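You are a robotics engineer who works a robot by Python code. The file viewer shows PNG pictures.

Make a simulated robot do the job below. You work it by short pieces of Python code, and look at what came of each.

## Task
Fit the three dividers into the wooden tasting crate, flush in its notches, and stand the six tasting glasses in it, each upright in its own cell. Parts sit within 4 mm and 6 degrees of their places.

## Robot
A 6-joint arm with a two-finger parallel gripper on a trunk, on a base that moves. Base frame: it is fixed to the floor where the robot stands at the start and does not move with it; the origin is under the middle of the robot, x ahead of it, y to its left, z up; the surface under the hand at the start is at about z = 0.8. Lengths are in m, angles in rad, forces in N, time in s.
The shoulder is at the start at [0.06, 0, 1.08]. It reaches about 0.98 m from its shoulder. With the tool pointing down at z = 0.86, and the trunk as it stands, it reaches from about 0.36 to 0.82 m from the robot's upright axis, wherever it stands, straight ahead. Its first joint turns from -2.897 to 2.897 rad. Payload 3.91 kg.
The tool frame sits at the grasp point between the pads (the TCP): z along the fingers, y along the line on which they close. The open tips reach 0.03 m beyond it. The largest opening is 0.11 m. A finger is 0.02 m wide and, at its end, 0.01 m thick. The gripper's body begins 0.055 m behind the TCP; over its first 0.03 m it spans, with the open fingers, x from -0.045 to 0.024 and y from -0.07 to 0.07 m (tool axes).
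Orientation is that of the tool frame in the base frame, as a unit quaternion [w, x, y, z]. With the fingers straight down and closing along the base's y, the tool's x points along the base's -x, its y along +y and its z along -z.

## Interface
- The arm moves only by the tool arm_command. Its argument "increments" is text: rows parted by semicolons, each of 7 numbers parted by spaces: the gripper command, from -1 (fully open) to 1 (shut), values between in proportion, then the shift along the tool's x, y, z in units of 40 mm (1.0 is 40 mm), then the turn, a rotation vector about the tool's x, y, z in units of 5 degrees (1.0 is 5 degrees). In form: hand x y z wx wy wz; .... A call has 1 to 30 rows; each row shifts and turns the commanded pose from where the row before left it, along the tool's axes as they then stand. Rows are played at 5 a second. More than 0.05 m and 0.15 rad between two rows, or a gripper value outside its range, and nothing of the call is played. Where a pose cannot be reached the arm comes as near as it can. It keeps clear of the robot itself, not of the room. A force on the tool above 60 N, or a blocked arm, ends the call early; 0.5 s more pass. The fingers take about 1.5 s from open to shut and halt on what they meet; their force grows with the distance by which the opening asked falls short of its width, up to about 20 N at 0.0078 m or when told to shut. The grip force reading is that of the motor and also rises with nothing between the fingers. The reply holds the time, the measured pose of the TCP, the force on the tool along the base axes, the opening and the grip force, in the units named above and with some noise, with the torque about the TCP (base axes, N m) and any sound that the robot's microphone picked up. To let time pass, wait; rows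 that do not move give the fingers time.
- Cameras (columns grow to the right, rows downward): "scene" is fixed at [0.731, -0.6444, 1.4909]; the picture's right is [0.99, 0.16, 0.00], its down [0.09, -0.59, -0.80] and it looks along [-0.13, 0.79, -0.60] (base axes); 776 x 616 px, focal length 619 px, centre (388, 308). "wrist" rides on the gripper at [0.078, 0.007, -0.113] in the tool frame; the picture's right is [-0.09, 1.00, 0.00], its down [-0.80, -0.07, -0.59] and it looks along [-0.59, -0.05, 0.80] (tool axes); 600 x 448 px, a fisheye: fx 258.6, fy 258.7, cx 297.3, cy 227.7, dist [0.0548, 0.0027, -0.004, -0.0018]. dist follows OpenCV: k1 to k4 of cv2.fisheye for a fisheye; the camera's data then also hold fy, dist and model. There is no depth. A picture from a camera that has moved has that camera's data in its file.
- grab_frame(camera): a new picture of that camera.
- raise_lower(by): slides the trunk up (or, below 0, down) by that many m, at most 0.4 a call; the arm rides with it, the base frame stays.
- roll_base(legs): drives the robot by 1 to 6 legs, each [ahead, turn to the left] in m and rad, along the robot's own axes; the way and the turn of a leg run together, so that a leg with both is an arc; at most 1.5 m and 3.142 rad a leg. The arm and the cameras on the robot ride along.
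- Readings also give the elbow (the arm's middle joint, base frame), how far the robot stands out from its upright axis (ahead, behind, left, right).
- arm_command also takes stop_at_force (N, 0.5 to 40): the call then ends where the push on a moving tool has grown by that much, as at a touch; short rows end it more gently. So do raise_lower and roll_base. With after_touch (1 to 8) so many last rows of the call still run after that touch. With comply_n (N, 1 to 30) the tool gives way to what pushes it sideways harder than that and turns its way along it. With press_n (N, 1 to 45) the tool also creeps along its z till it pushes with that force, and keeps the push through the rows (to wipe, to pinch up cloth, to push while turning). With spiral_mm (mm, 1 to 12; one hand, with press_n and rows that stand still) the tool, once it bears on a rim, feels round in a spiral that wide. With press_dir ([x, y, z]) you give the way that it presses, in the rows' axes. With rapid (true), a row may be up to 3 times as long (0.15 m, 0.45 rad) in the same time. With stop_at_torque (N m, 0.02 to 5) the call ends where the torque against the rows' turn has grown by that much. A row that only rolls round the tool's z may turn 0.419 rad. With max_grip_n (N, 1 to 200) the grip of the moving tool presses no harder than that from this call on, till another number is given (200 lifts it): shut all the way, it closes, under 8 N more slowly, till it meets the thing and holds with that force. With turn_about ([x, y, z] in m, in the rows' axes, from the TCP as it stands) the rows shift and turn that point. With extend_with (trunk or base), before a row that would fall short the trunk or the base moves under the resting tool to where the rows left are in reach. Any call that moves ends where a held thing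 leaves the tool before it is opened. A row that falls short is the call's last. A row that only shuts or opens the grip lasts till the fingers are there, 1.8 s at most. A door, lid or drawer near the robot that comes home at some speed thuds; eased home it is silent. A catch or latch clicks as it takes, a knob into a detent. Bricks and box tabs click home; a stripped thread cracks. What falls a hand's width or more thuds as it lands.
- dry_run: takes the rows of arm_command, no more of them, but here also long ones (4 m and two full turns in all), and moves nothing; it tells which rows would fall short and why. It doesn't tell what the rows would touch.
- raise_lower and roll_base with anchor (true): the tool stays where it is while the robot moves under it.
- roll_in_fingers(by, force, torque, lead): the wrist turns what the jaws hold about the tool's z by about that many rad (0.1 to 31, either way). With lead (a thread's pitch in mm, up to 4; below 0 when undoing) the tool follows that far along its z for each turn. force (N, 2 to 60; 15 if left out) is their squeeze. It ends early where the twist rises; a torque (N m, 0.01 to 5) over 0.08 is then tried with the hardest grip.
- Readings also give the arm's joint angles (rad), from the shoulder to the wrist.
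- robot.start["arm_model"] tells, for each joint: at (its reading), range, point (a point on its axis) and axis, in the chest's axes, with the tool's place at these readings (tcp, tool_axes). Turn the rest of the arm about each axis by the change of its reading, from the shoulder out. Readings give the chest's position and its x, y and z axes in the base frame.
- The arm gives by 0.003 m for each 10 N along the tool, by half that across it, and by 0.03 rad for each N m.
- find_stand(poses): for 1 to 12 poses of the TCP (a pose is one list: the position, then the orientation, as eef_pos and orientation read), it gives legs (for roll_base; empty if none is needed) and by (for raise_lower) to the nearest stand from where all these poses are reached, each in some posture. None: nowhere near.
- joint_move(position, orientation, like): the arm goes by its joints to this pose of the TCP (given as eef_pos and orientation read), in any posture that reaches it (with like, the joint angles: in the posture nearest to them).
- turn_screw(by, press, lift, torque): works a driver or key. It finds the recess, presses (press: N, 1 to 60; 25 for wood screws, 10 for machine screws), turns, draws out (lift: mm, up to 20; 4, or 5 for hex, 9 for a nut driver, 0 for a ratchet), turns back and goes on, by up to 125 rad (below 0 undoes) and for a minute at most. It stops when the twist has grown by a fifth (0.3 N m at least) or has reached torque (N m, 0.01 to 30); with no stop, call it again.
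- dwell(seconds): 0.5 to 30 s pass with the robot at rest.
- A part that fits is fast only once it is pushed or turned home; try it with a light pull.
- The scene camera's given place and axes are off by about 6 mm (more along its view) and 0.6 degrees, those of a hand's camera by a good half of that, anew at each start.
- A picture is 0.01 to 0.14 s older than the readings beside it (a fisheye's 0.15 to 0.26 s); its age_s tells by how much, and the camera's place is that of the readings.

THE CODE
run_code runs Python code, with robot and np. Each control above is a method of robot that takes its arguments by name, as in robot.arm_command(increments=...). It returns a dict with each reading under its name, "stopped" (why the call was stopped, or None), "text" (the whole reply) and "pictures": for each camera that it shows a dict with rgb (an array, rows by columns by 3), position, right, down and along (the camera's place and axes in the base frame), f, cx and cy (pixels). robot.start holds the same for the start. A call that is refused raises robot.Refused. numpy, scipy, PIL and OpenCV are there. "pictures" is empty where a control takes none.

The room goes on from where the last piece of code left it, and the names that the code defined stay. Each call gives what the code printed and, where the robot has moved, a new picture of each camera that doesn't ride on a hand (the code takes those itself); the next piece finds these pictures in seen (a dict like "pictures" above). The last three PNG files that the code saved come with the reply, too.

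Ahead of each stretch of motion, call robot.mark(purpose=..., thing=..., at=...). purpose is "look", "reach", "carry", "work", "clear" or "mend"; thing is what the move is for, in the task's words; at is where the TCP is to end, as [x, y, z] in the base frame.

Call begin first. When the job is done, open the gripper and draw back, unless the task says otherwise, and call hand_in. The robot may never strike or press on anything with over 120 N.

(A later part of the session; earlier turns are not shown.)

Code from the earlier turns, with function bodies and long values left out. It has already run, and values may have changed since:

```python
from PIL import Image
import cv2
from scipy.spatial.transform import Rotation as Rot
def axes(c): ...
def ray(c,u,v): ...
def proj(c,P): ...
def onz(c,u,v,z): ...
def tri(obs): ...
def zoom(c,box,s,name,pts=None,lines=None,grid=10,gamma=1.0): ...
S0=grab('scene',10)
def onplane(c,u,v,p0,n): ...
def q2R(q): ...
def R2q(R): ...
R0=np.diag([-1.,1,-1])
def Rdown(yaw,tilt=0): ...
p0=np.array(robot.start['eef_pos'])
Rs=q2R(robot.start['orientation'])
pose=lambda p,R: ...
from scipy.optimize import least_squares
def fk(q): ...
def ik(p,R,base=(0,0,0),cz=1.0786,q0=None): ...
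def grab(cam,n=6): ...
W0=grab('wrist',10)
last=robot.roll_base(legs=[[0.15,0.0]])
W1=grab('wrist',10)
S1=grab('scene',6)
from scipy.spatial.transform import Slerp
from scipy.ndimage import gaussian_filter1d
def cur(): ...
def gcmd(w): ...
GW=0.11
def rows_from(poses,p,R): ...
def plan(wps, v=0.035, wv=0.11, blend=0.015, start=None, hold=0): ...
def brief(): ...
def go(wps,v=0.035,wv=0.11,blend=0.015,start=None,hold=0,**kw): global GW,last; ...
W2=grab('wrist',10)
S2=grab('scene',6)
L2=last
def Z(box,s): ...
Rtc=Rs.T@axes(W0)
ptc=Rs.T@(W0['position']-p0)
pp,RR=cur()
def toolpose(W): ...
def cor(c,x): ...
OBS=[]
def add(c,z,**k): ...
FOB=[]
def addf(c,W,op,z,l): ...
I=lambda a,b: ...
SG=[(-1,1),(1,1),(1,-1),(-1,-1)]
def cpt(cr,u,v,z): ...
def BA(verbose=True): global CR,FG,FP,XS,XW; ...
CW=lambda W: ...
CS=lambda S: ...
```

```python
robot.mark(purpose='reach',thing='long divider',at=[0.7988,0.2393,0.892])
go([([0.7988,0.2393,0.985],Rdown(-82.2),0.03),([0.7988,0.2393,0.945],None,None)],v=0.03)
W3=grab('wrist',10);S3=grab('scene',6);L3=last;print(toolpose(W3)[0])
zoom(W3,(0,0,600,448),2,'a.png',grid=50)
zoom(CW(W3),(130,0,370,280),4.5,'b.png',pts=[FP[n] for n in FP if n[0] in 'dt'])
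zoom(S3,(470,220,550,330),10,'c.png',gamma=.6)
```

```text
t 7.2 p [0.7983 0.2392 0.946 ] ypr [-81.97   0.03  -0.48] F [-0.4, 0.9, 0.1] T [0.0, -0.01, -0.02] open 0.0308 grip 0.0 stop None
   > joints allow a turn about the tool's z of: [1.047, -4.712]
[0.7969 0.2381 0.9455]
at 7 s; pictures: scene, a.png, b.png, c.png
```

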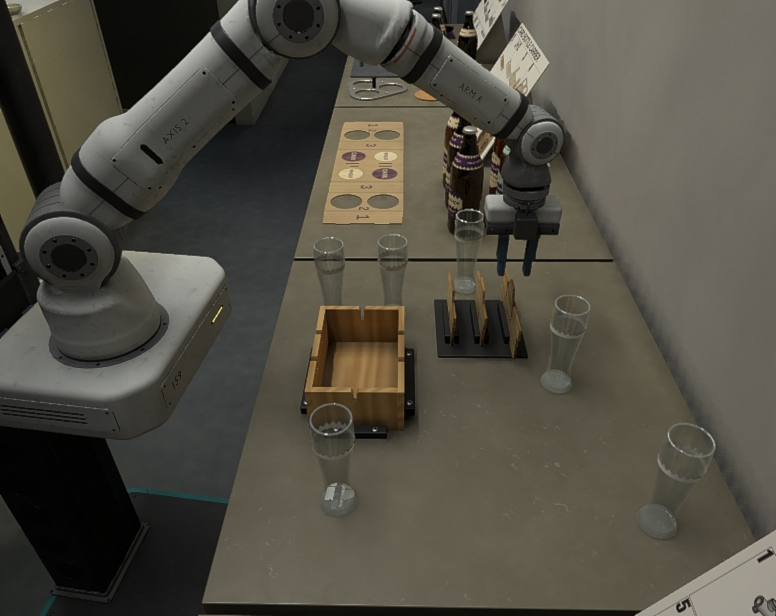

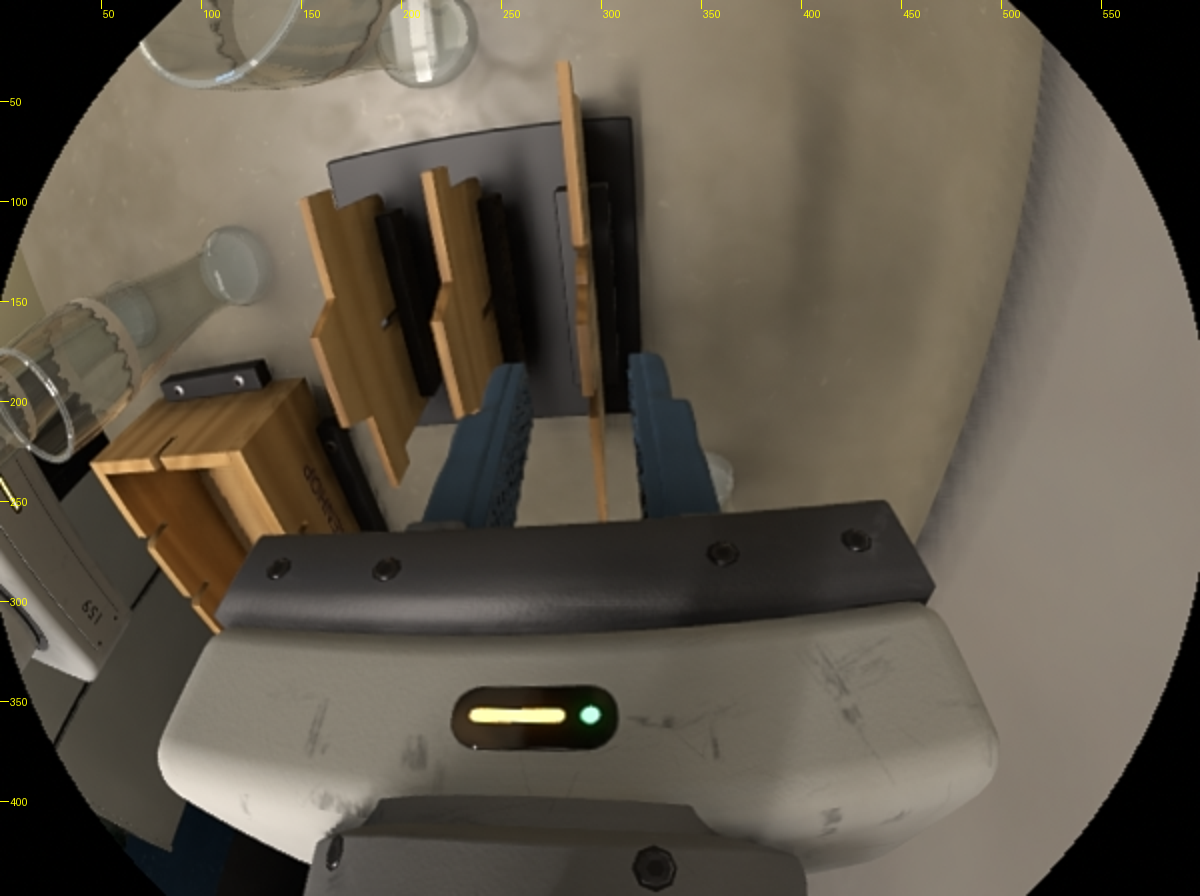

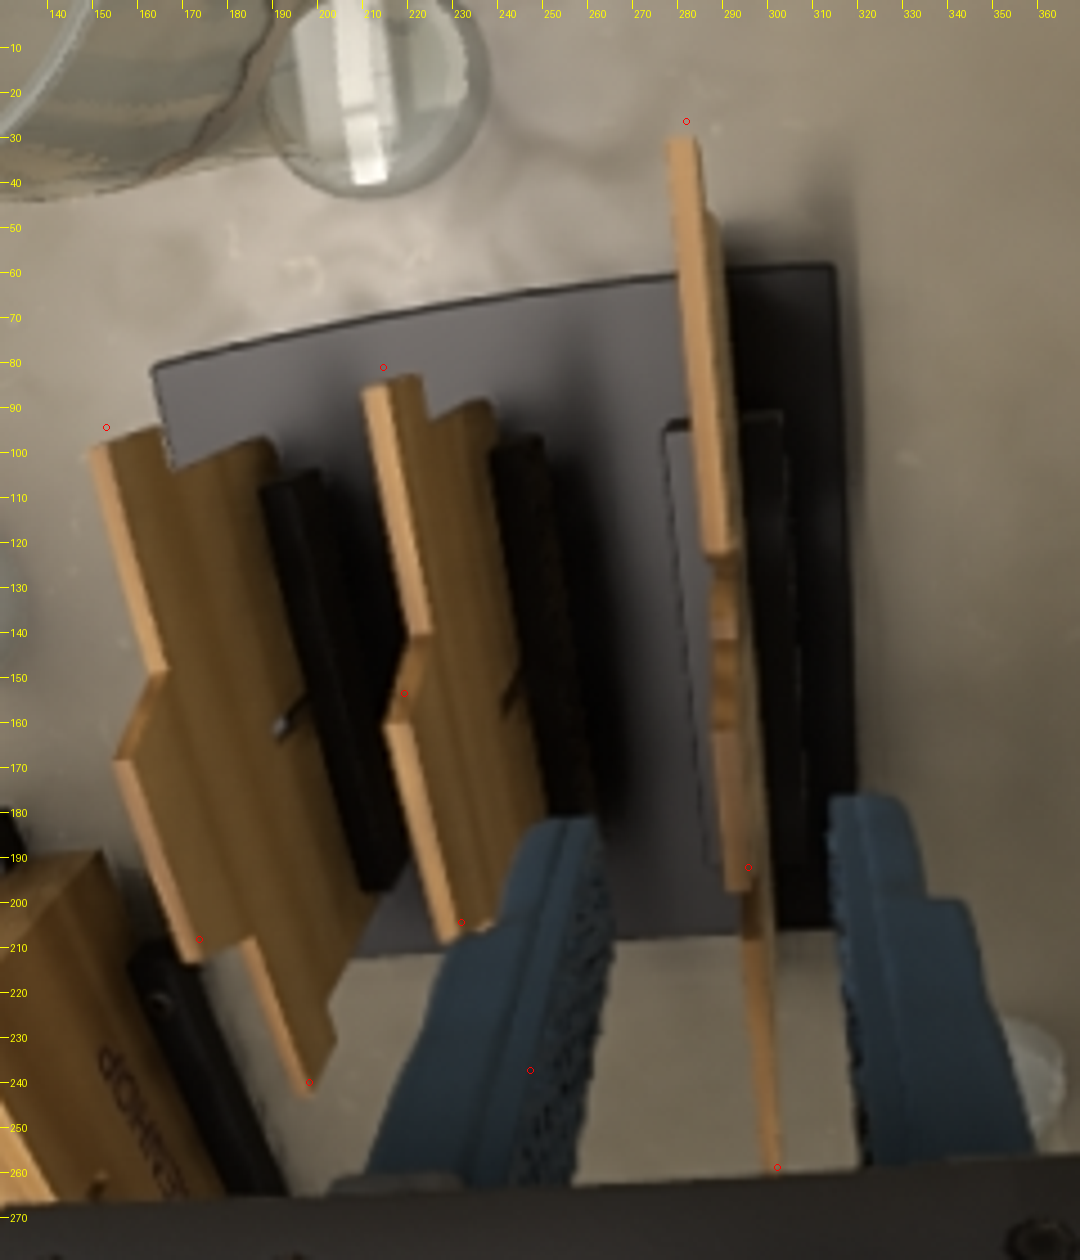

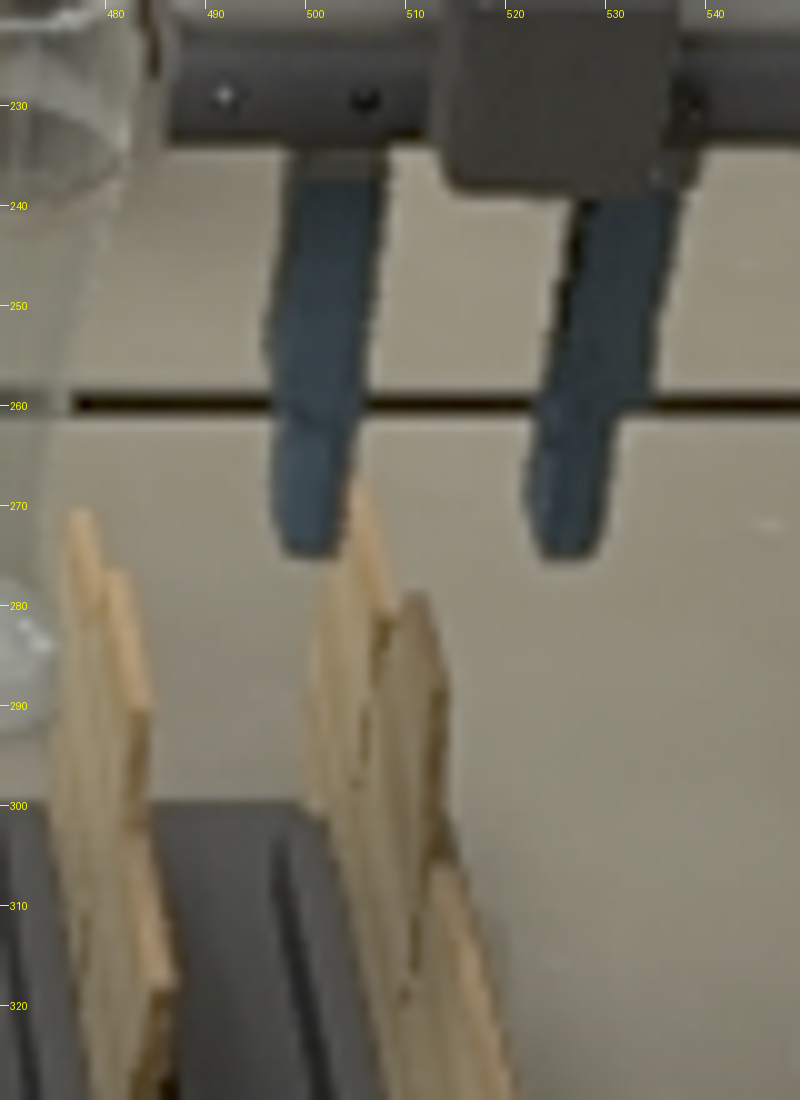

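```python
for L in (robot.start,L2,L3):
    print(L['pictures'].keys())
    if 'wrist' in L['pictures']:
        w=L['pictures']['wrist'];R=q2R(L['orientation']);print(w['position'],R.T@(w['position']-L['eef_pos']),Rot.from_matrix(Rtc.T@R.T@axes(w)).as_rotvec())
print(W2['position'],W3['position']);w=grab('wrist',3);print(w['position'])
for L,W in ((robot.start,W0),(L2,W2),(L3,W3)):
    R=q2R(L['orientation']);print(R.T@(W['position']-L['eef_pos']),Rot.from_matrix(Rtc.T@R.T@axes(W)).as_rotvec(),L['orientation'])
    a,b=fk(np.array(L['joint angles']));print('  fk',a+L['chest position'],L['eef_pos'],L['chest position'])
z=Z((130,0),4.5)
add(W3,z,d3p=(681,137),d2p=(375,386),d1p=(101,446),d1m=(303,1094),t1m=(191,962),t2m=(451,941),t2p=(397,723),t3m=(738,890),rk0=(152,368),b1=(103,850))
addf(W3,W3,.0308,z,[(1,-1,(595,816)),(1,1,(829,797))])
addf(S3,W3,.0308,Z((470,220),10),[(-1,-1,(338,559)),(-1,1,(542,561))])
BA()
zoom(CW(W3),(30,170,200,330),6,'a.png',lines=[[cpt(CR,a*CR[4]/2,b*CR[5]/2,CR[3]) for a,b in SG+SG[:1]]])
```

```text
dict_keys(['scene', 'wrist'])
[0.3548 0.084  1.2087] [ 0.0786  0.0074 -0.1136] [-0. -0.  0.]
dict_keys([])
dict_keys([])
[0.6839 0.2486 1.162 ] [0.7941 0.317  1.0591]
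[0.7941 0.317  1.0591]
[ 0.0786  0.0074 -0.1136] [-0. -0.  0.] [0.0, 0.001, 1.0, 0.0]
  fk [0.435  0.0764 1.0943] [0.4334, 0.0764, 1.0951] [0.0007, -0.0002, 1.0786]
[ 0.0791  0.0081 -0.1132] [ 0.0007 -0.0019 -0.0002] [0.003, 0.342, 0.94, 0.0]
  fk [0.7398 0.1902 1.0501] [0.7399, 0.1913, 1.0492] [0.1538, -0.0006, 1.0796]
[ 0.0777  0.0057 -0.1131] [ 0.0001  0.0011 -0.0004] [-0.003, 0.656, 0.755, -0.003]
  fk [0.7976 0.2379 0.9472] [0.7983, 0.2392, 0.946] [0.1537, -0.0006, 1.0797]
rms 1.126086771993271
XS [ 0.0017  0.0022  0.0112 -0.0008 -0.0049  0.0066] [0.0021 0.0025 0.0015 0.0025 0.0022 0.0015]
XW [ 0.0049 -0.0012 -0.0007 -0.0117 -0.0007 -0.0121] [0.0002 0.0007 0.001  0.0015 0.0009 0.0013]
CR [0.5699 0.0642 0.1359 0.8765 0.1383 0.2009 0.0095 0.801 ] 7.783785685847877 [0.0003 0.0003 0.0014 0.0011 0.0003 0.0004 0.0002 0.0014]
FG [0.0095 0.0299 0.0011]
  big 11 o0 [0.6956 2.6581]
  big 17 i2 [ 2.2904 -0.5643]
  big 19 b0 [ 2.6993 -0.3241]
  big 33 o0 [-3.4418 -0.2175]
  big 37 i0 [-2.2215 -0.0631]
  big 46 d1m [-0.3353 -3.1641]
  big 52 t1m [-0.0131 -3.6075]
  big 64 rk0 [-3.0371 -1.2223]
  big 72 t2m [-2.9432 -0.0461]
  big 73 t2p [-1.6026  4.1865]
  big 74 t3m [-2.434   0.9362]
  big 85 b1 [ 0.7409 -3.7326]
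  big 94 finger [ 0.3114 -2.4459]
  big 101 finger [2.3913 0.9934]
d1m [0.7087 0.1558 0.8768]
d1p [0.6898 0.2913 0.875 ]
d2m [0.7586 0.1622 0.8746]
d2p [0.7391 0.2983 0.8757]
d3m [0.8123 0.1385 0.8749]
d3p [0.7844 0.3354 0.8757]
rk0 [0.6641 0.2973 0.8051]
rk3 [0.6858 0.1415 0.8044]
sEm [0.6544 0.0189 0.813 ]
sEp [0.6394 0.1304 0.8133]
sWm [ 0.4998 -0.0029  0.8102]
sWp [0.4849 0.1089 0.808 ]
t1m [0.7018 0.2042 0.8972]
t2m [0.7514 0.2103 0.8963]
t2p [0.7458 0.2501 0.8963]
t3m [0.7996 0.2231 0.8956]
at 7 s; pictures: a.png
```

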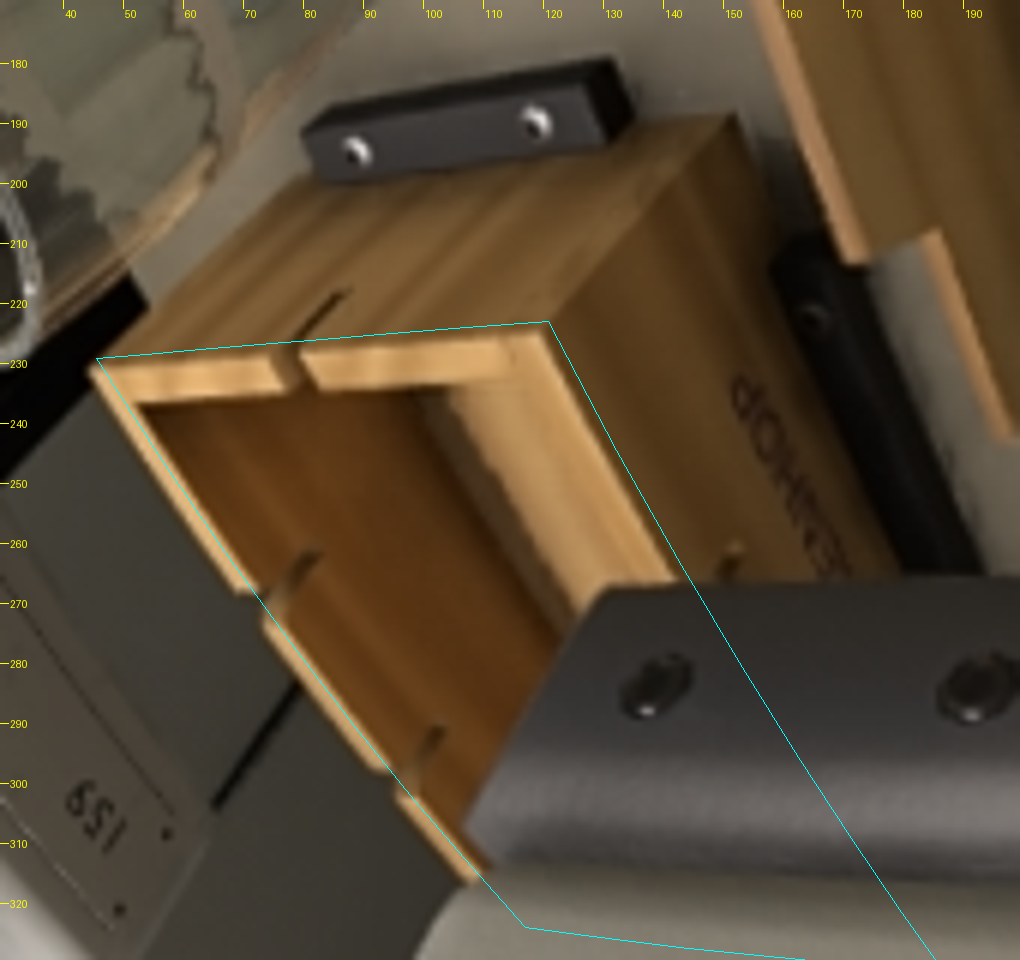

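```python
w=grab('wrist',10)
g=lambda c:cv2.cvtColor(c['rgb'],cv2.COLOR_RGB2GRAY)[20:170,130:330].astype(np.float32)
print(cv2.phaseCorrelate(g(W3),g(w)),w['age_s'])
add(W3,Z((30,170),6),o0=(87,367),o1=(541,333),i0=(137,404),sNw=(356,151),sNe=(535,123))
add(W2,Z((60,10),6),sNw=(631,103),sNe=(833,221))
ptc=np.array([.0783,.0071,-.1133])
def cor(c,x):
    d=dict(c);A=axes(c);d['position']=np.array(c['position'])+A@x[:3];B=A@Rot.from_rotvec(x[3:6]).as_matrix();d['right'],d['down'],d['along']=B.T
    if len(x)>6:
        d['f']=c['f']*(1+x[6]);d['cx']=c['cx']+x[7]*100;d['cy']=c['cy']+x[8]*100
        if 'fy' in c:d['fy']=c['fy']*(1+x[6])
    return d
def BA(verbose=True,sp=.0007,sr=.002,sf=.003,sc=.01):
    global XS,XW,CR,FP,FG,VO
    names=sorted({n for c,n,u in OBS if not(len(n)==2 and n[0] in 'oib')})
    views=list({id(c):1 for c,n,u in OBS if c.get('model')})
    init=[tri([(c,*u) for c,m,u in OBS if m==n])[0] for n in names];nv=6*len(views)
    x0=np.r_[np.zeros(18),.568,.062,.137,.877,.14,.2,.01,.8,.009,.03,0,np.zeros(nv),np.ravel(init)]
    def res(x,det=False):
        cr=x[18:26];fg=x[26:29];vo=x[29:29+nv].reshape(-1,6);fp=dict(zip(names,x[29+nv:].reshape(-1,3)));cc={};k=0
        for c,n,u in OBS:
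            if n in fp:P=fp[n]
            else:
                a,b=SG[int(n[1])];t=cr[6] if n[0]=='i' else 0
                P=cpt(cr,a*(cr[4]/2-t),b*(cr[5]/2-t),cr[7] if n[0]=='b' else cr[3])
            cc.setdefault((id(c),0),[c,[]])[1].append(np.r_[k,P,u,.35]);k+=1
        for c,(p,R),sx,sy,op,u in FOB:
            if c.get('model'):p,R=c.setdefault('tp',toolpose(c))
            cc.setdefault((id(c),1),[c,[]])[1].append(np.r_[k,p+R@[sx*fg[0],sy*(op/2+fg[2]),fg[1]],u,.5]);k+=1
        r=np.zeros((k,2))
        for (i,f),(c,l) in cc.items():
            l=np.array(l);d=cor(c,x[9:18] if c.get('model') else x[:9])
            if c.get('model') and not f:d=cor(d,vo[views.index(i)])
            r[l[:,0].astype(int)]=(proj(d,l[:,1:4])-l[:,4:6])/l[:,6:]
        if det:return r
        return np.r_[np.ravel(r),x[:3]/.007,x[3:6]/.011,x[6:9]/[sf,sc,sc],x[9:12]/.004,x[12:15]/.007,x[15:18]/[sf,sc,sc],(fg-[.01,.03,0])/.001,np.ravel(vo/[sp,sp,sp,sr,sr,sr])]
    s=least_squares(res,x0,loss='soft_l1',f_scale=1.5,x_scale=.001);x=s.x;sd=np.sqrt(np.diag(np.linalg.inv(s.jac.T@s.jac)))
    XS,XW,CR,FG,VO=x[:9],x[9:18],x[18:26],x[26:29],x[29:29+nv].reshape(-1,6);FP=dict(zip(names,x[29+nv:].reshape(-1,3)))
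    print('cost',s.cost,'rms',np.sqrt(np.mean(s.fun**2)));print('XS',XS);print('XW',XW);print('CR',CR,np.degrees(CR[2]),sd[18:26]);print('FG',FG);print(VO)
    r=res(x,True)
    print([(i,OBS[i][1] if i<len(OBS) else 'finger',e.round(1).tolist()) for i,e in enumerate(r) if np.abs(e).max()>2.2])
    for i in '123':
        a,b=FP['d%sm'%i],FP['d%sp'%i];print(i,(a+b)/2,np.linalg.norm(a-b),np.degrees(np.arctan2(*(b-a)[1::-1])))
BA();BA(sp=1e-5,sr=1e-5,sf=.02,sc=.05);BA(sp=.002,sr=.005,sf=1e-5,sc=1e-5)
```

```text
((-0.010808748276858182, -0.00803410707665364), 1.004344538116455) 0.213
cost 45.24190399995244 rms 0.618421482199382
XS [-0.0044  0.0017  0.01   -0.0009  0.0005  0.0124  0.0018 -0.0006 -0.0002]
XW [ 0.0047  0.0002  0.     -0.0001 -0.0001 -0.0044 -0.0031 -0.0048 -0.0054]
CR [0.5682 0.066  0.1294 0.876  0.1385 0.2011 0.0096 0.7984] 7.416830463432602 [0.0004 0.0006 0.0021 0.0011 0.0004 0.0005 0.0001 0.0013]
FG [0.0095 0.0299 0.001 ]
[[ 0.0003  0.0005 -0.0002 -0.0004  0.0011  0.0006]
 [-0.0002 -0.0001  0.0006 -0.0008 -0.0003  0.0003]
 [-0.0008  0.0009 -0.0001  0.0002 -0.0019 -0.0004]
 [ 0.0004 -0.0012 -0.0006  0.0009  0.0005 -0.0009]]
[(73, 't2p', [-0.5, 2.3])]
1 [0.6991 0.2251 0.8736] 0.13807041889457677 97.58258721127615
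2 [0.7488 0.2315 0.8737] 0.1388350388384028 97.54521836362893
3 [0.7986 0.2382 0.8738] 0.2007080726482296 97.42397320182602
cost 106.59356123651841 rms 1.0371007369824419
XS [-0.0012  0.0022  0.0007  0.0023 -0.0066  0.0075  0.0123 -0.0301 -0.0169]
XW [ 0.0056 -0.0018  0.0017  0.002   0.0178 -0.0092 -0.0059  0.0562 -0.039 ]
CR [0.5698 0.0638 0.1359 0.8775 0.1381 0.2005 0.0095 0.8013] 7.788902441907065 [0.0003 0.0003 0.0013 0.0011 0.0003 0.0003 0.0002 0.0012]
FG [0.0094 0.0298 0.0007]
[[ 0.  0.  0. -0.  0.  0.]
 [ 0. -0.  0.  0.  0. -0.]
 [-0.  0. -0. -0. -0. -0.]
 [ 0. -0.  0.  0.  0.  0.]]
[(11, 'o0', [0.3, 3.1]), (13, 'o2', [2.4, -1.1]), (17, 'i2', [3.1, 0.5]), (19, 'b0', [2.2, -0.3]), (33, 'o0', [-2.8, -1.2]), (34, 'o1', [-3.5, 0.8]), (38, 'i1', [-2.7, 1.7]), (57, 'rk3', [2.7, 0.9]), (69, 'd2p', [0.1, 2.7]), (71, 'd3p', [0.2, 2.3]), (73, 't2p', [-1.0, 4.5]), (86, 'o0', [3.9, -1.7]), (88, 'i0', [1.7, -3.0])]
1 [0.6994 0.2233 0.8756] 0.13665252015539225 97.82303493417879
2 [0.749  0.23   0.8755] 0.13720899869401598 97.93858986020702
3 [0.7983 0.2365 0.8761] 0.198618111937655 97.95013690159472
cost 40.60685310234373 rms 0.5846726330836314
XS [-0.004   0.0013  0.0115 -0.0014  0.0003  0.012   0.     -0.     -0.    ]
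XW [ 0.0047  0.0004 -0.0004 -0.0009  0.0018 -0.0044 -0.     -0.     -0.    ]
CR [0.5682 0.0661 0.1305 0.8758 0.1385 0.201  0.0096 0.7981] 7.475926120649468 [0.0005 0.0011 0.0027 0.0014 0.0004 0.0006 0.0001 0.0016]
FG [0.0095 0.0299 0.001 ]
[[ 0.0001  0.0013 -0.0009  0.0009  0.0021  0.0002]
 [-0.0008 -0.0005  0.0001 -0.0024  0.0018  0.0007]
 [-0.0005  0.0016 -0.0008  0.0018 -0.0018 -0.0003]
 [ 0.0011 -0.0019 -0.0014 -0.0006 -0.0009 -0.0023]]
[(14, 'o3', [-0.0, -2.2])]
1 [0.6992 0.2254 0.8734] 0.1383596351401692 97.61892183723866
2 [0.7489 0.2319 0.8734] 0.1391303488635631 97.53751699566448
3 [0.7988 0.2387 0.8735] 0.20110681249084003 97.39145486708864
at 7 s; pictures: none, as the robot has not moved
```

```python
L1={'eef_pos':[0.5876,0.0762,1.0947],'orientation':[0,.001,1,0]}
VL=[(W0,robot.start),(W1,L1),(W2,L2),(W3,L3)]
def blend(W,L,a):
    W.setdefault('raw',(W['position'].copy(),axes(W)));p,A=W['raw'];R=q2R(L['orientation'])
    B=A@Rot.from_rotvec(.4*Rot.from_matrix(A.T@R@Rtc).as_rotvec()).as_matrix();W['right'],W['down'],W['along']=B.T
    W['position']=(1-a)*p+a*(np.array(L['eef_pos'])+B@Rtc.T@ptc);W.pop('tp',None)
for a in (1,.5,.75):
    for W,L in VL: blend(W,L,a)
    print('---',a);BA(sp=.0004,sr=.0015,sf=.001,sc=.003)
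```

```text
--- 1
cost 47.78644754963419 rms 0.6365463416252595
XS [-0.0042  0.001   0.0103 -0.002   0.0004  0.0121  0.0002 -0.0001 -0.    ]
XW [ 0.0047  0.0003 -0.001  -0.0016  0.0017 -0.0041 -0.0007 -0.0007 -0.001 ]
CR [0.5683 0.0655 0.1297 0.8758 0.1385 0.201  0.0096 0.7982] 7.433743875977057 [0.0004 0.0004 0.0019 0.0011 0.0003 0.0004 0.0001 0.0012]
FG [0.0095 0.03   0.0011]
[[ 0.0001  0.0002 -0.0002 -0.0006  0.001   0.0003]
 [ 0.0001  0.0001  0.0004 -0.0014  0.0005  0.0006]
 [-0.0002  0.0005 -0.0004  0.0004 -0.0026 -0.0001]
 [-0.0002 -0.0004  0.      0.0006  0.0001 -0.001 ]]
[(73, 't2p', [-0.5, 2.5])]
1 [0.6993 0.2247 0.8735] 0.13833514721196594 97.59581164002324
2 [0.749  0.2312 0.8735] 0.13907334818033454 97.51600546139316
3 [0.799  0.2379 0.8735] 0.2011240747127304 97.3525819615437
--- 0.5
cost 49.090131316220955 rms 0.6475627698856945
XS [-0.0041  0.0012  0.011  -0.0016  0.0003  0.0122  0.0002 -0.0001 -0.    ]
XW [ 0.0048  0.0002 -0.0008 -0.0018  0.0012 -0.0043 -0.0006 -0.0005 -0.001 ]
CR [0.5682 0.0657 0.1296 0.8759 0.1385 0.201  0.0096 0.7984] 7.4226719245785295 [0.0004 0.0004 0.0019 0.0011 0.0003 0.0004 0.0001 0.0013]
FG [0.0095 0.0299 0.0011]
[[ 0.0002  0.0002 -0.0002 -0.0006  0.0012  0.0005]
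 [-0.      0.      0.0003 -0.001   0.0001  0.0005]
 [-0.0004  0.0006 -0.0003  0.0002 -0.0031 -0.0004]
 [ 0.     -0.0006 -0.0001  0.0009  0.0003 -0.0008]]
[(73, 't2p', [-0.5, 2.5])]
1 [0.6991 0.2248 0.8737] 0.13809628058594642 97.584541186698
2 [0.7489 0.2312 0.8737] 0.1388468269939732 97.53967101229287
3 [0.7987 0.2379 0.8737] 0.20078286510356802 97.3927896924235
--- 0.75
cost 48.20043435575403 rms 0.6402725906743921
XS [-0.0041  0.0011  0.0106 -0.0018  0.0004  0.0122  0.0002 -0.0001 -0.    ]
XW [ 0.0047  0.0002 -0.0009 -0.0017  0.0014 -0.0042 -0.0006 -0.0006 -0.001 ]
CR [0.5683 0.0656 0.1296 0.8759 0.1385 0.201  0.0096 0.7983] 7.4275924377364175 [0.0004 0.0004 0.0019 0.0011 0.0003 0.0004 0.0001 0.0012]
FG [0.0095 0.0299 0.0011]
[[ 0.0002  0.0002 -0.0002 -0.0006  0.0011  0.0004]
 [ 0.      0.      0.0003 -0.0012  0.0003  0.0006]
 [-0.0003  0.0006 -0.0003  0.0003 -0.0029 -0.0003]
 [-0.0001 -0.0005 -0.      0.0007  0.0002 -0.0008]]
[(73, 't2p', [-0.5, 2.5])]
1 [0.6992 0.2247 0.8736] 0.13821437999052147 97.58959525759697
2 [0.7489 0.2312 0.8736] 0.13895829769423676 97.52727743713824
3 [0.7988 0.2379 0.8736] 0.20095144559101202 97.37192922468638
at 7 s; pictures: none, as the robot has not moved
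```

```python
def snap(n=8):
    W=grab('wrist',n);blend(W,last,.65);return W,grab('scene',4)
YC=7.45
go([([0.7988,0.2379,0.893],Rdown(YC-90),0.024)],v=0.02)
print(last['joint angles'])
def grip(w,n=1,**kw):
    global last,GW
    last=robot.arm_command(increments='; '.join(['%.4f 0 0 0 0 0 0'%gcmd(w)]*n),**kw);GW=w;brief()
W4,S4=snap();print(toolpose(W4)[0])
if np.linalg.norm(cur()[0]-[0.7988,0.2379,0.893])<.003: grip(0)
W5,S5=snap();print(toolpose(W5)[0])
zoom(CW(W4),(80,0,400,280),4,'a.png',pts=[FP[n] for n in FP if n[0] in 'dt'])
zoom(CW(W5),(80,0,400,280),4,'b.png',pts=[FP[n] for n in FP if n[0] in 'dt'])
```

```text
t 8.8 p [0.7991 0.2365 0.8921] ypr [-82.46   0.01  -0.16] F [0.4, -0.3, -0.1] T [-0.01, -0.02, -0.01] open 0.0237 grip 0.1 stop None
   > joints allow a turn about the tool's z of: [1.047, -4.712]
[-0.384, 0.862, 0.0, 1.424, 0.002, 0.859, 1.822]
[0.7989 0.2373 0.8919]
t 9.5 p [0.799  0.2366 0.8926] ypr [-82.62   0.     0.  ] F [-1.3, -0.3, 0.6] T [-0.02, 0.05, 0.04] open 0.0036 grip 19.8 stop None
   > mean force: [-0.24, 0.08, 0.07]
   > joints allow a turn about the tool's z of: [1.047, -4.712]
[0.7988 0.2373 0.8924]
at 10 s; pictures: scene, a.png, b.png
```

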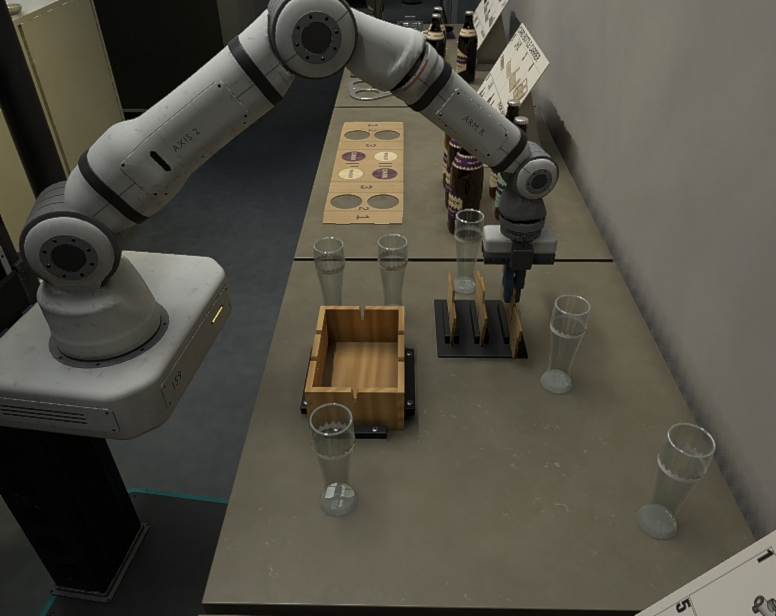

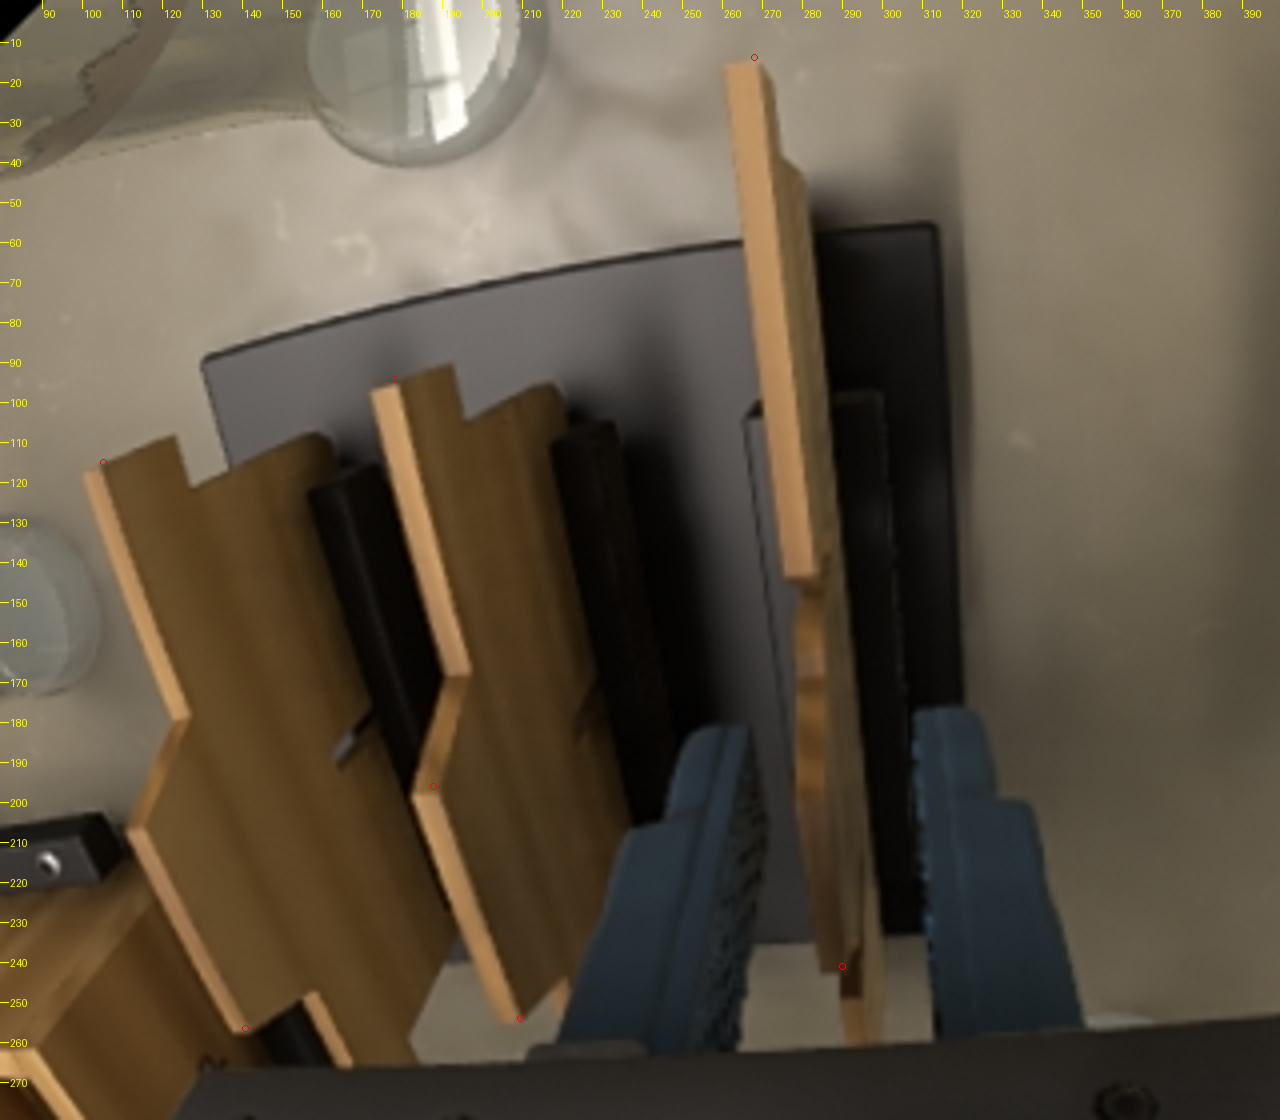

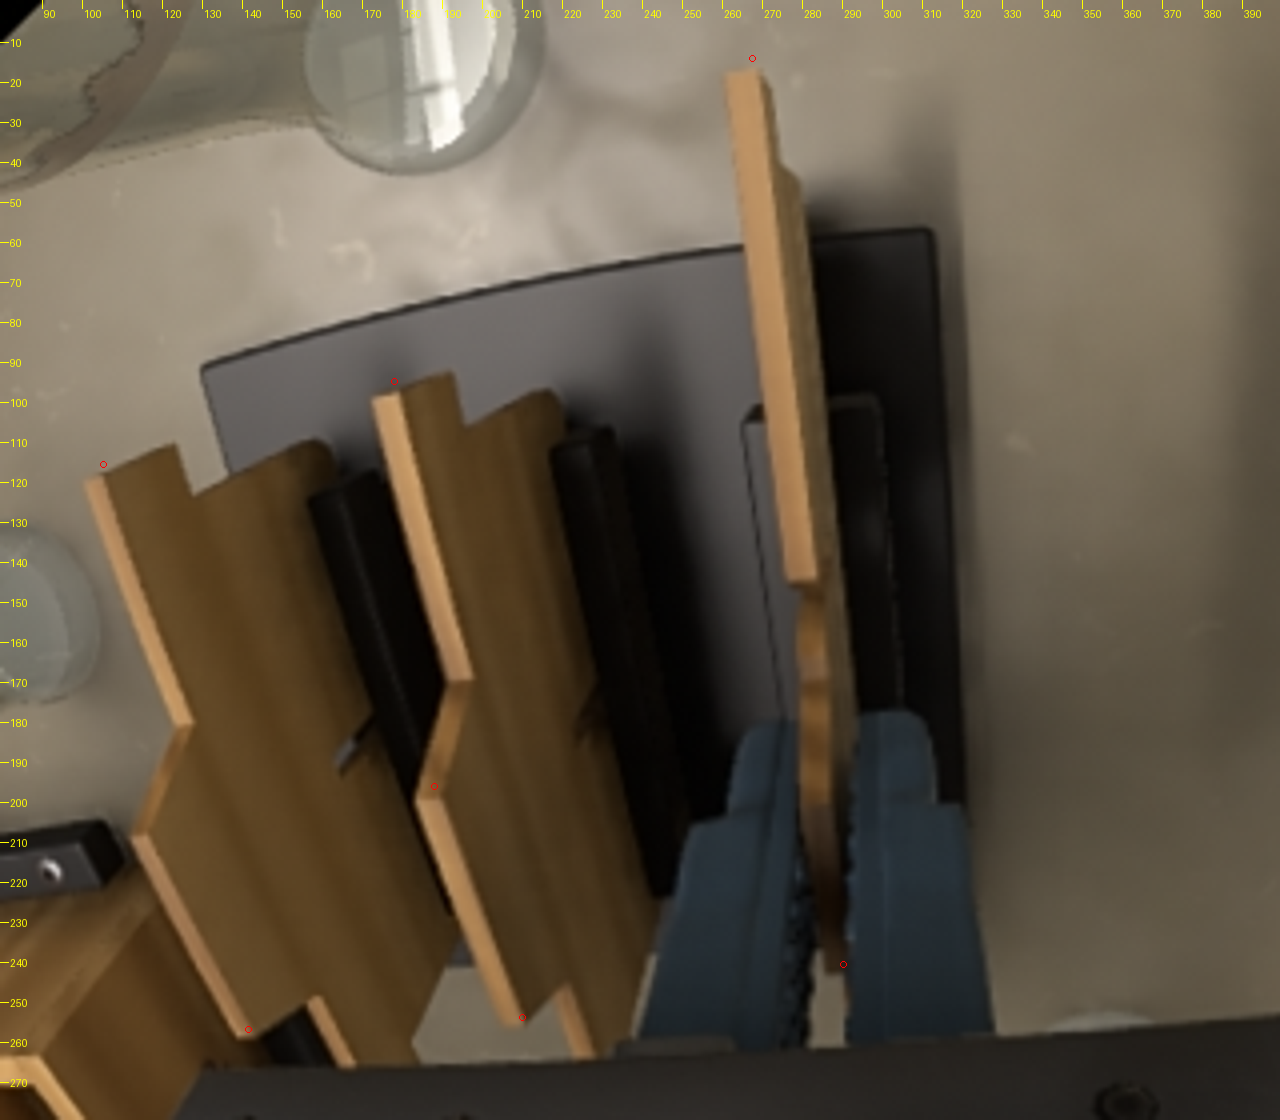

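```python
z=Z((80,0),4)
add(W5,z,d3p=(742,72),d2p=(386,395),d1p=(94,478),t1m=(244,1037),t2m=(514,1024),t2p=(428,797),t3m=(834,972),rk0=(200,368),sNe=(50,873))
BA(sp=.0005,sr=.002,sf=.001,sc=.003)
c5=cor(CW(W5),VO[-1]);ex=np.array([np.cos(CR[2]),np.sin(CR[2]),0]);ey=np.array([-ex[1],ex[0],0])
for i,l in (('1',[(103,475),(177,443),(194,495),(318,438),(333,458),(193,722),(152,832),(339,774),(335,752)]),('2',[(399,392),(453,372),(467,427),(548,388),(562,405),(472,679)])):
    m=(FP['d%sm'%i]+FP['d%sp'%i])/2
    print([ (lambda P:(round((P-m)@ey,4),round(P[2],4)))(onplane(c5,*z(*q),m+ex*.0025,ex)) for q in l])
p5,R5=toolpose(cor(W5,VO[-1]));m=(FP['d3m']+FP['d3p'])/2;off3=R5.T@(m-p5);print('divider in tool',off3,R5.T@(FP['d3p']-p5),R5.T@(FP['d3m']-p5))
YC=np.degrees(CR[2]);Rl=Rdown(YC-90)
tgt=cpt(CR,0,0,CR[3])-Rl@(off3*[1,0,1]);print(tgt)
robot.mark(purpose='carry',thing='long divider',at=[float(x) for x in tgt])
p,R=cur()
go([([p[0],p[1],1.015],None,None),(cpt(CR,.13,.015,1.025),Rl,None),([tgt[0],tgt[1],1.01],None,None),([tgt[0],tgt[1],0.975],None,None)],v=0.03,hold=2)
W6,S6=snap();print(toolpose(W6)[0])
def cratelines():
    L=[[cpt(CR,a*(CR[4]/2-t),b*(CR[5]/2-t),CR[3]) for a,b in SG+SG[:1]] for t in(0,CR[6])]
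    return L
zoom(CW(W6),(130,0,450,280),4,'a.png',lines=cratelines())
zoom(CS(S6),(295,230,425,420),6,'b.png')
```

```text
cost 53.24693827127226 rms 0.6462444829523502
XS [-0.0045  0.0013  0.0118 -0.0014  0.0006  0.0128  0.0002 -0.     -0.0001]
XW [ 0.0047  0.0002 -0.0008 -0.002   0.0014 -0.0038 -0.0004 -0.0003 -0.0006]
CR [0.5682 0.0655 0.1291 0.8764 0.1383 0.2007 0.0095 0.799 ] 7.396432711539727 [0.0004 0.0005 0.0019 0.0011 0.0003 0.0004 0.0001 0.0012]
FG [0.0095 0.0299 0.0011]
[[ 0.0001  0.0003 -0.0002 -0.001   0.001   0.0005]
 [-0.      0.      0.0003 -0.0013  0.0001  0.0006]
 [-0.0005  0.0007 -0.0003  0.0003 -0.0037 -0.0008]
 [-0.0003 -0.0002  0.0003 -0.     -0.0007 -0.0019]
 [ 0.0006 -0.0005 -0.0004  0.0012  0.002   0.0016]]
[(73, 't2p', [-0.4, 2.5])]
1 [0.699  0.2243 0.8743] 0.13791750514709247 97.59525658929077
2 [0.7487 0.2307 0.8741] 0.13863957572542454 97.50428954087008
3 [0.7985 0.2374 0.874 ] 0.20053939029220053 97.34082104019315
[(np.float64(0.0691), np.float64(0.8753)), (np.float64(0.0689), np.float64(0.8554)), (np.float64(0.0599), np.float64(0.8551)), (np.float64(0.0592), np.float64(0.8099)), (np.float64(0.0541), np.float64(0.806)), (np.float64(0.0284), np.float64(0.8754)), (np.float64(0.0199), np.float64(0.8942)), (np.float64(-0.0007), np.float64(0.8409)), (np.float64(0.0034), np.float64(0.8395))]
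[(np.float64(0.0694), np.float64(0.8758)), (np.float64(0.0691), np.float64(0.8563)), (np.float64(0.0606), np.float64(0.8555)), (np.float64(0.0599), np.float64(0.8125)), (np.float64(0.0555), np.float64(0.8058)), (np.float64(0.0285), np.float64(0.8761))]
divider in tool [-0.0006 -0.0013  0.0184] [ 0.0996 -0.0013  0.0184] [-0.1009 -0.0013  0.0183]
[0.5681 0.0661 0.8948]
t 10.7 p [0.7976 0.2365 0.9802] ypr [-82.62   0.08   0.09] F [-1.1, -0.5, 0.7] T [0.01, 0.01, 0.03] open 0.0 grip 15.8 stop stopped in row 5: the held thing left the tool; the commanded pose is now the measured one
   > joints allow a turn about the tool's z of: [1.047, -4.712]
   > stopped in row 5: the held thing left the tool; the commanded pose is now the measured one
[0.7977 0.2367 0.9799]
at 11 s; pictures: scene, a.png, b.png
```

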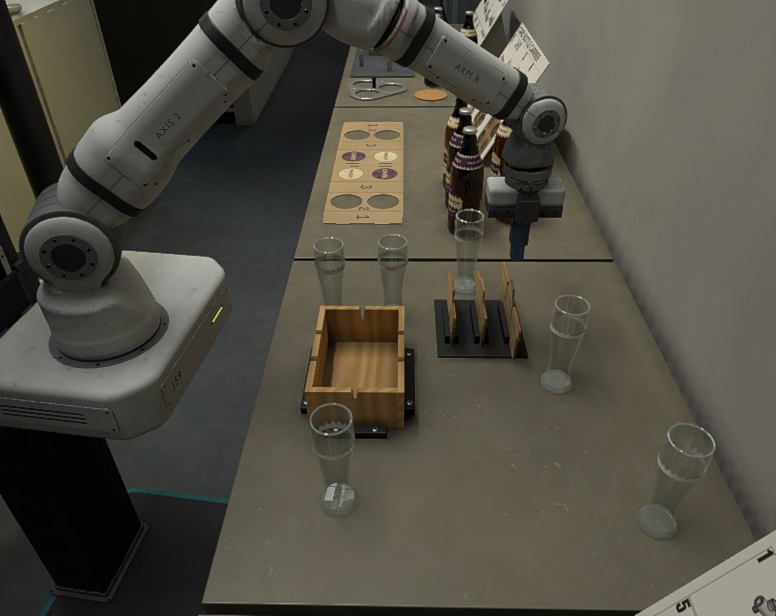

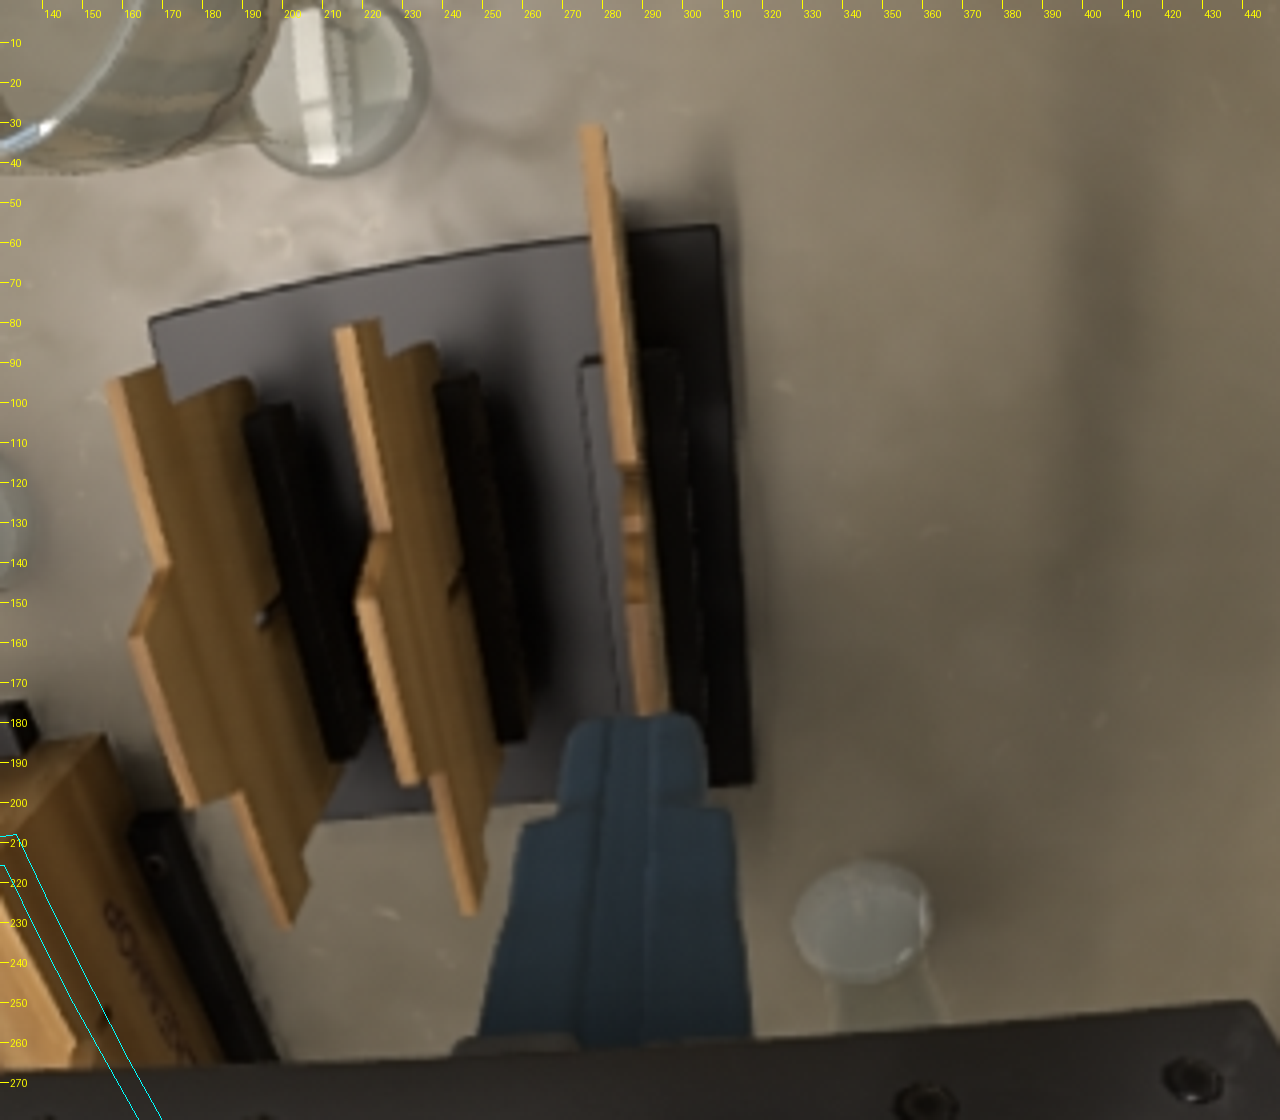

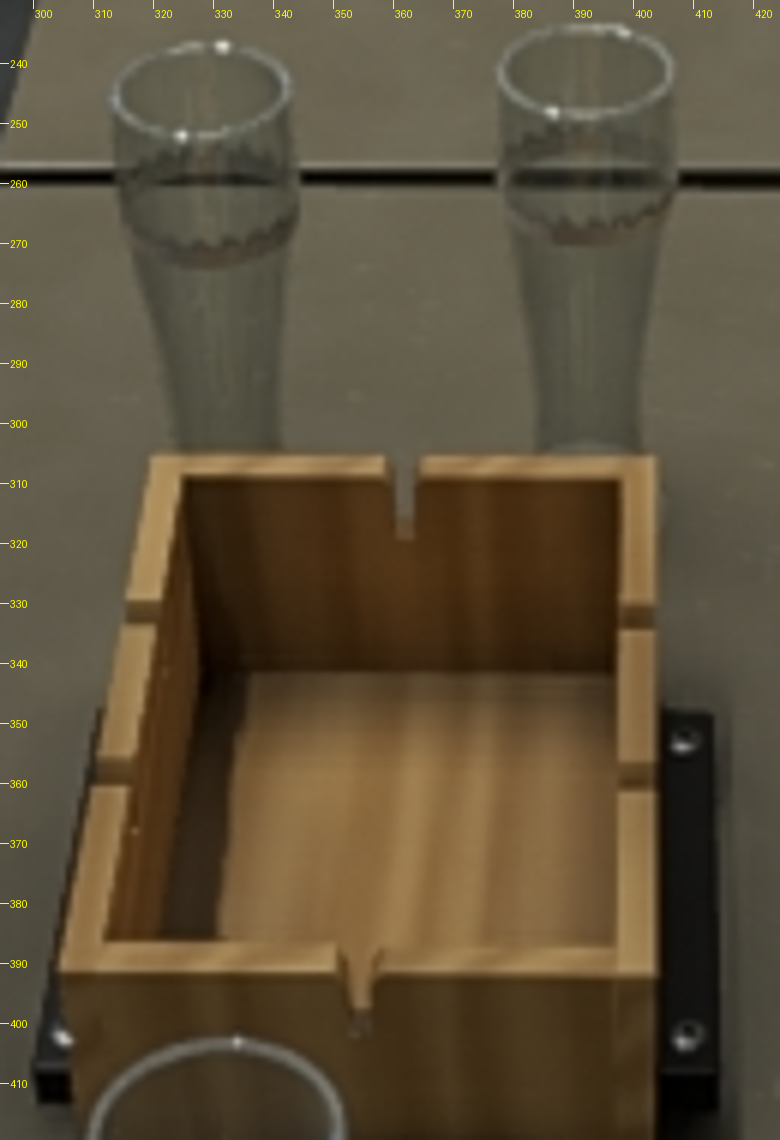

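```python
print(last['text'])
o,pp,RR,_=plan([([p[0],p[1],1.015],None,None),(cpt(CR,.13,.015,1.025),Rl,None),([tgt[0],tgt[1],1.01],None,None),([tgt[0],tgt[1],0.975],None,None)],v=0.03,start=(p,R))
print('\n'.join(rows_from(o,pp,RR).split(';')[:6]))
W6b,S6b=snap()
box=(425,215,555,370)
zoom(S0,box,5,'a.png');zoom(S6b,box,5,'b.png');Image.fromarray(np.hstack([np.array(Image.open(f)) for f in('a.png','b.png')])).save('a.png')
zoom(CW(W6b),(130,0,450,280),4,'b.png',pts=[FP[n] for n in FP if n[0] in 'dtr'])
zoom(CS(S5),(470,240,560,365),9,'c.png',gamma=.6)
```

```text
time_s: 10.7
eef_pos: [0.7976, 0.2365, 0.9802]
orientation: [0.0, 0.66, 0.751, 0.001]
contact_force: [-1.1, -0.5, 0.7]
torque: [0.01, 0.01, 0.03]
opening: 0.0
grip_force: 15.8
joint angles: [-0.384, 0.737, 0.0, 1.398, 0.0, 1.004, 1.826]
elbow: [0.4902, 0.111, 1.3499]
joints allow a turn about the tool's z of: [1.047, -4.712]
trunk travel left (down, up): [-0.505, 0.105]
robot x, y, heading: [0.1544, 0.0048, -0.001]
stands out: [0.703, 0.26, 0.338, 0.263]
chest position: [0.1532, -0.0007, 1.0796]
chest axes: [[1.0, -0.0003, 0.0003], [0.0003, 1.0, 0.0001], [-0.0003, -0.0001, 1.0]]
stopped in row 5: the held thing left the tool; the commanded pose is now the measured one
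1.00000 0.00000 0.00000 -0.24565 0.00000 0.00000 0.00000
 1.00000 0.00000 0.00000 -0.49129 0.00000 0.00000 0.00000
 1.00000 0.00000 0.00000 -0.73694 0.00000 0.00000 0.00000
 1.00000 -0.00109 -0.00105 -0.73551 0.00000 0.00000 -0.00000
 1.00000 -0.07088 -0.06851 -0.64388 0.00000 0.00000 -0.00007
 1.00000 -0.38183 -0.36907 -0.23556 0.00000 0.00000 -0.00040
at 11 s; pictures: a.png, b.png, c.png
```

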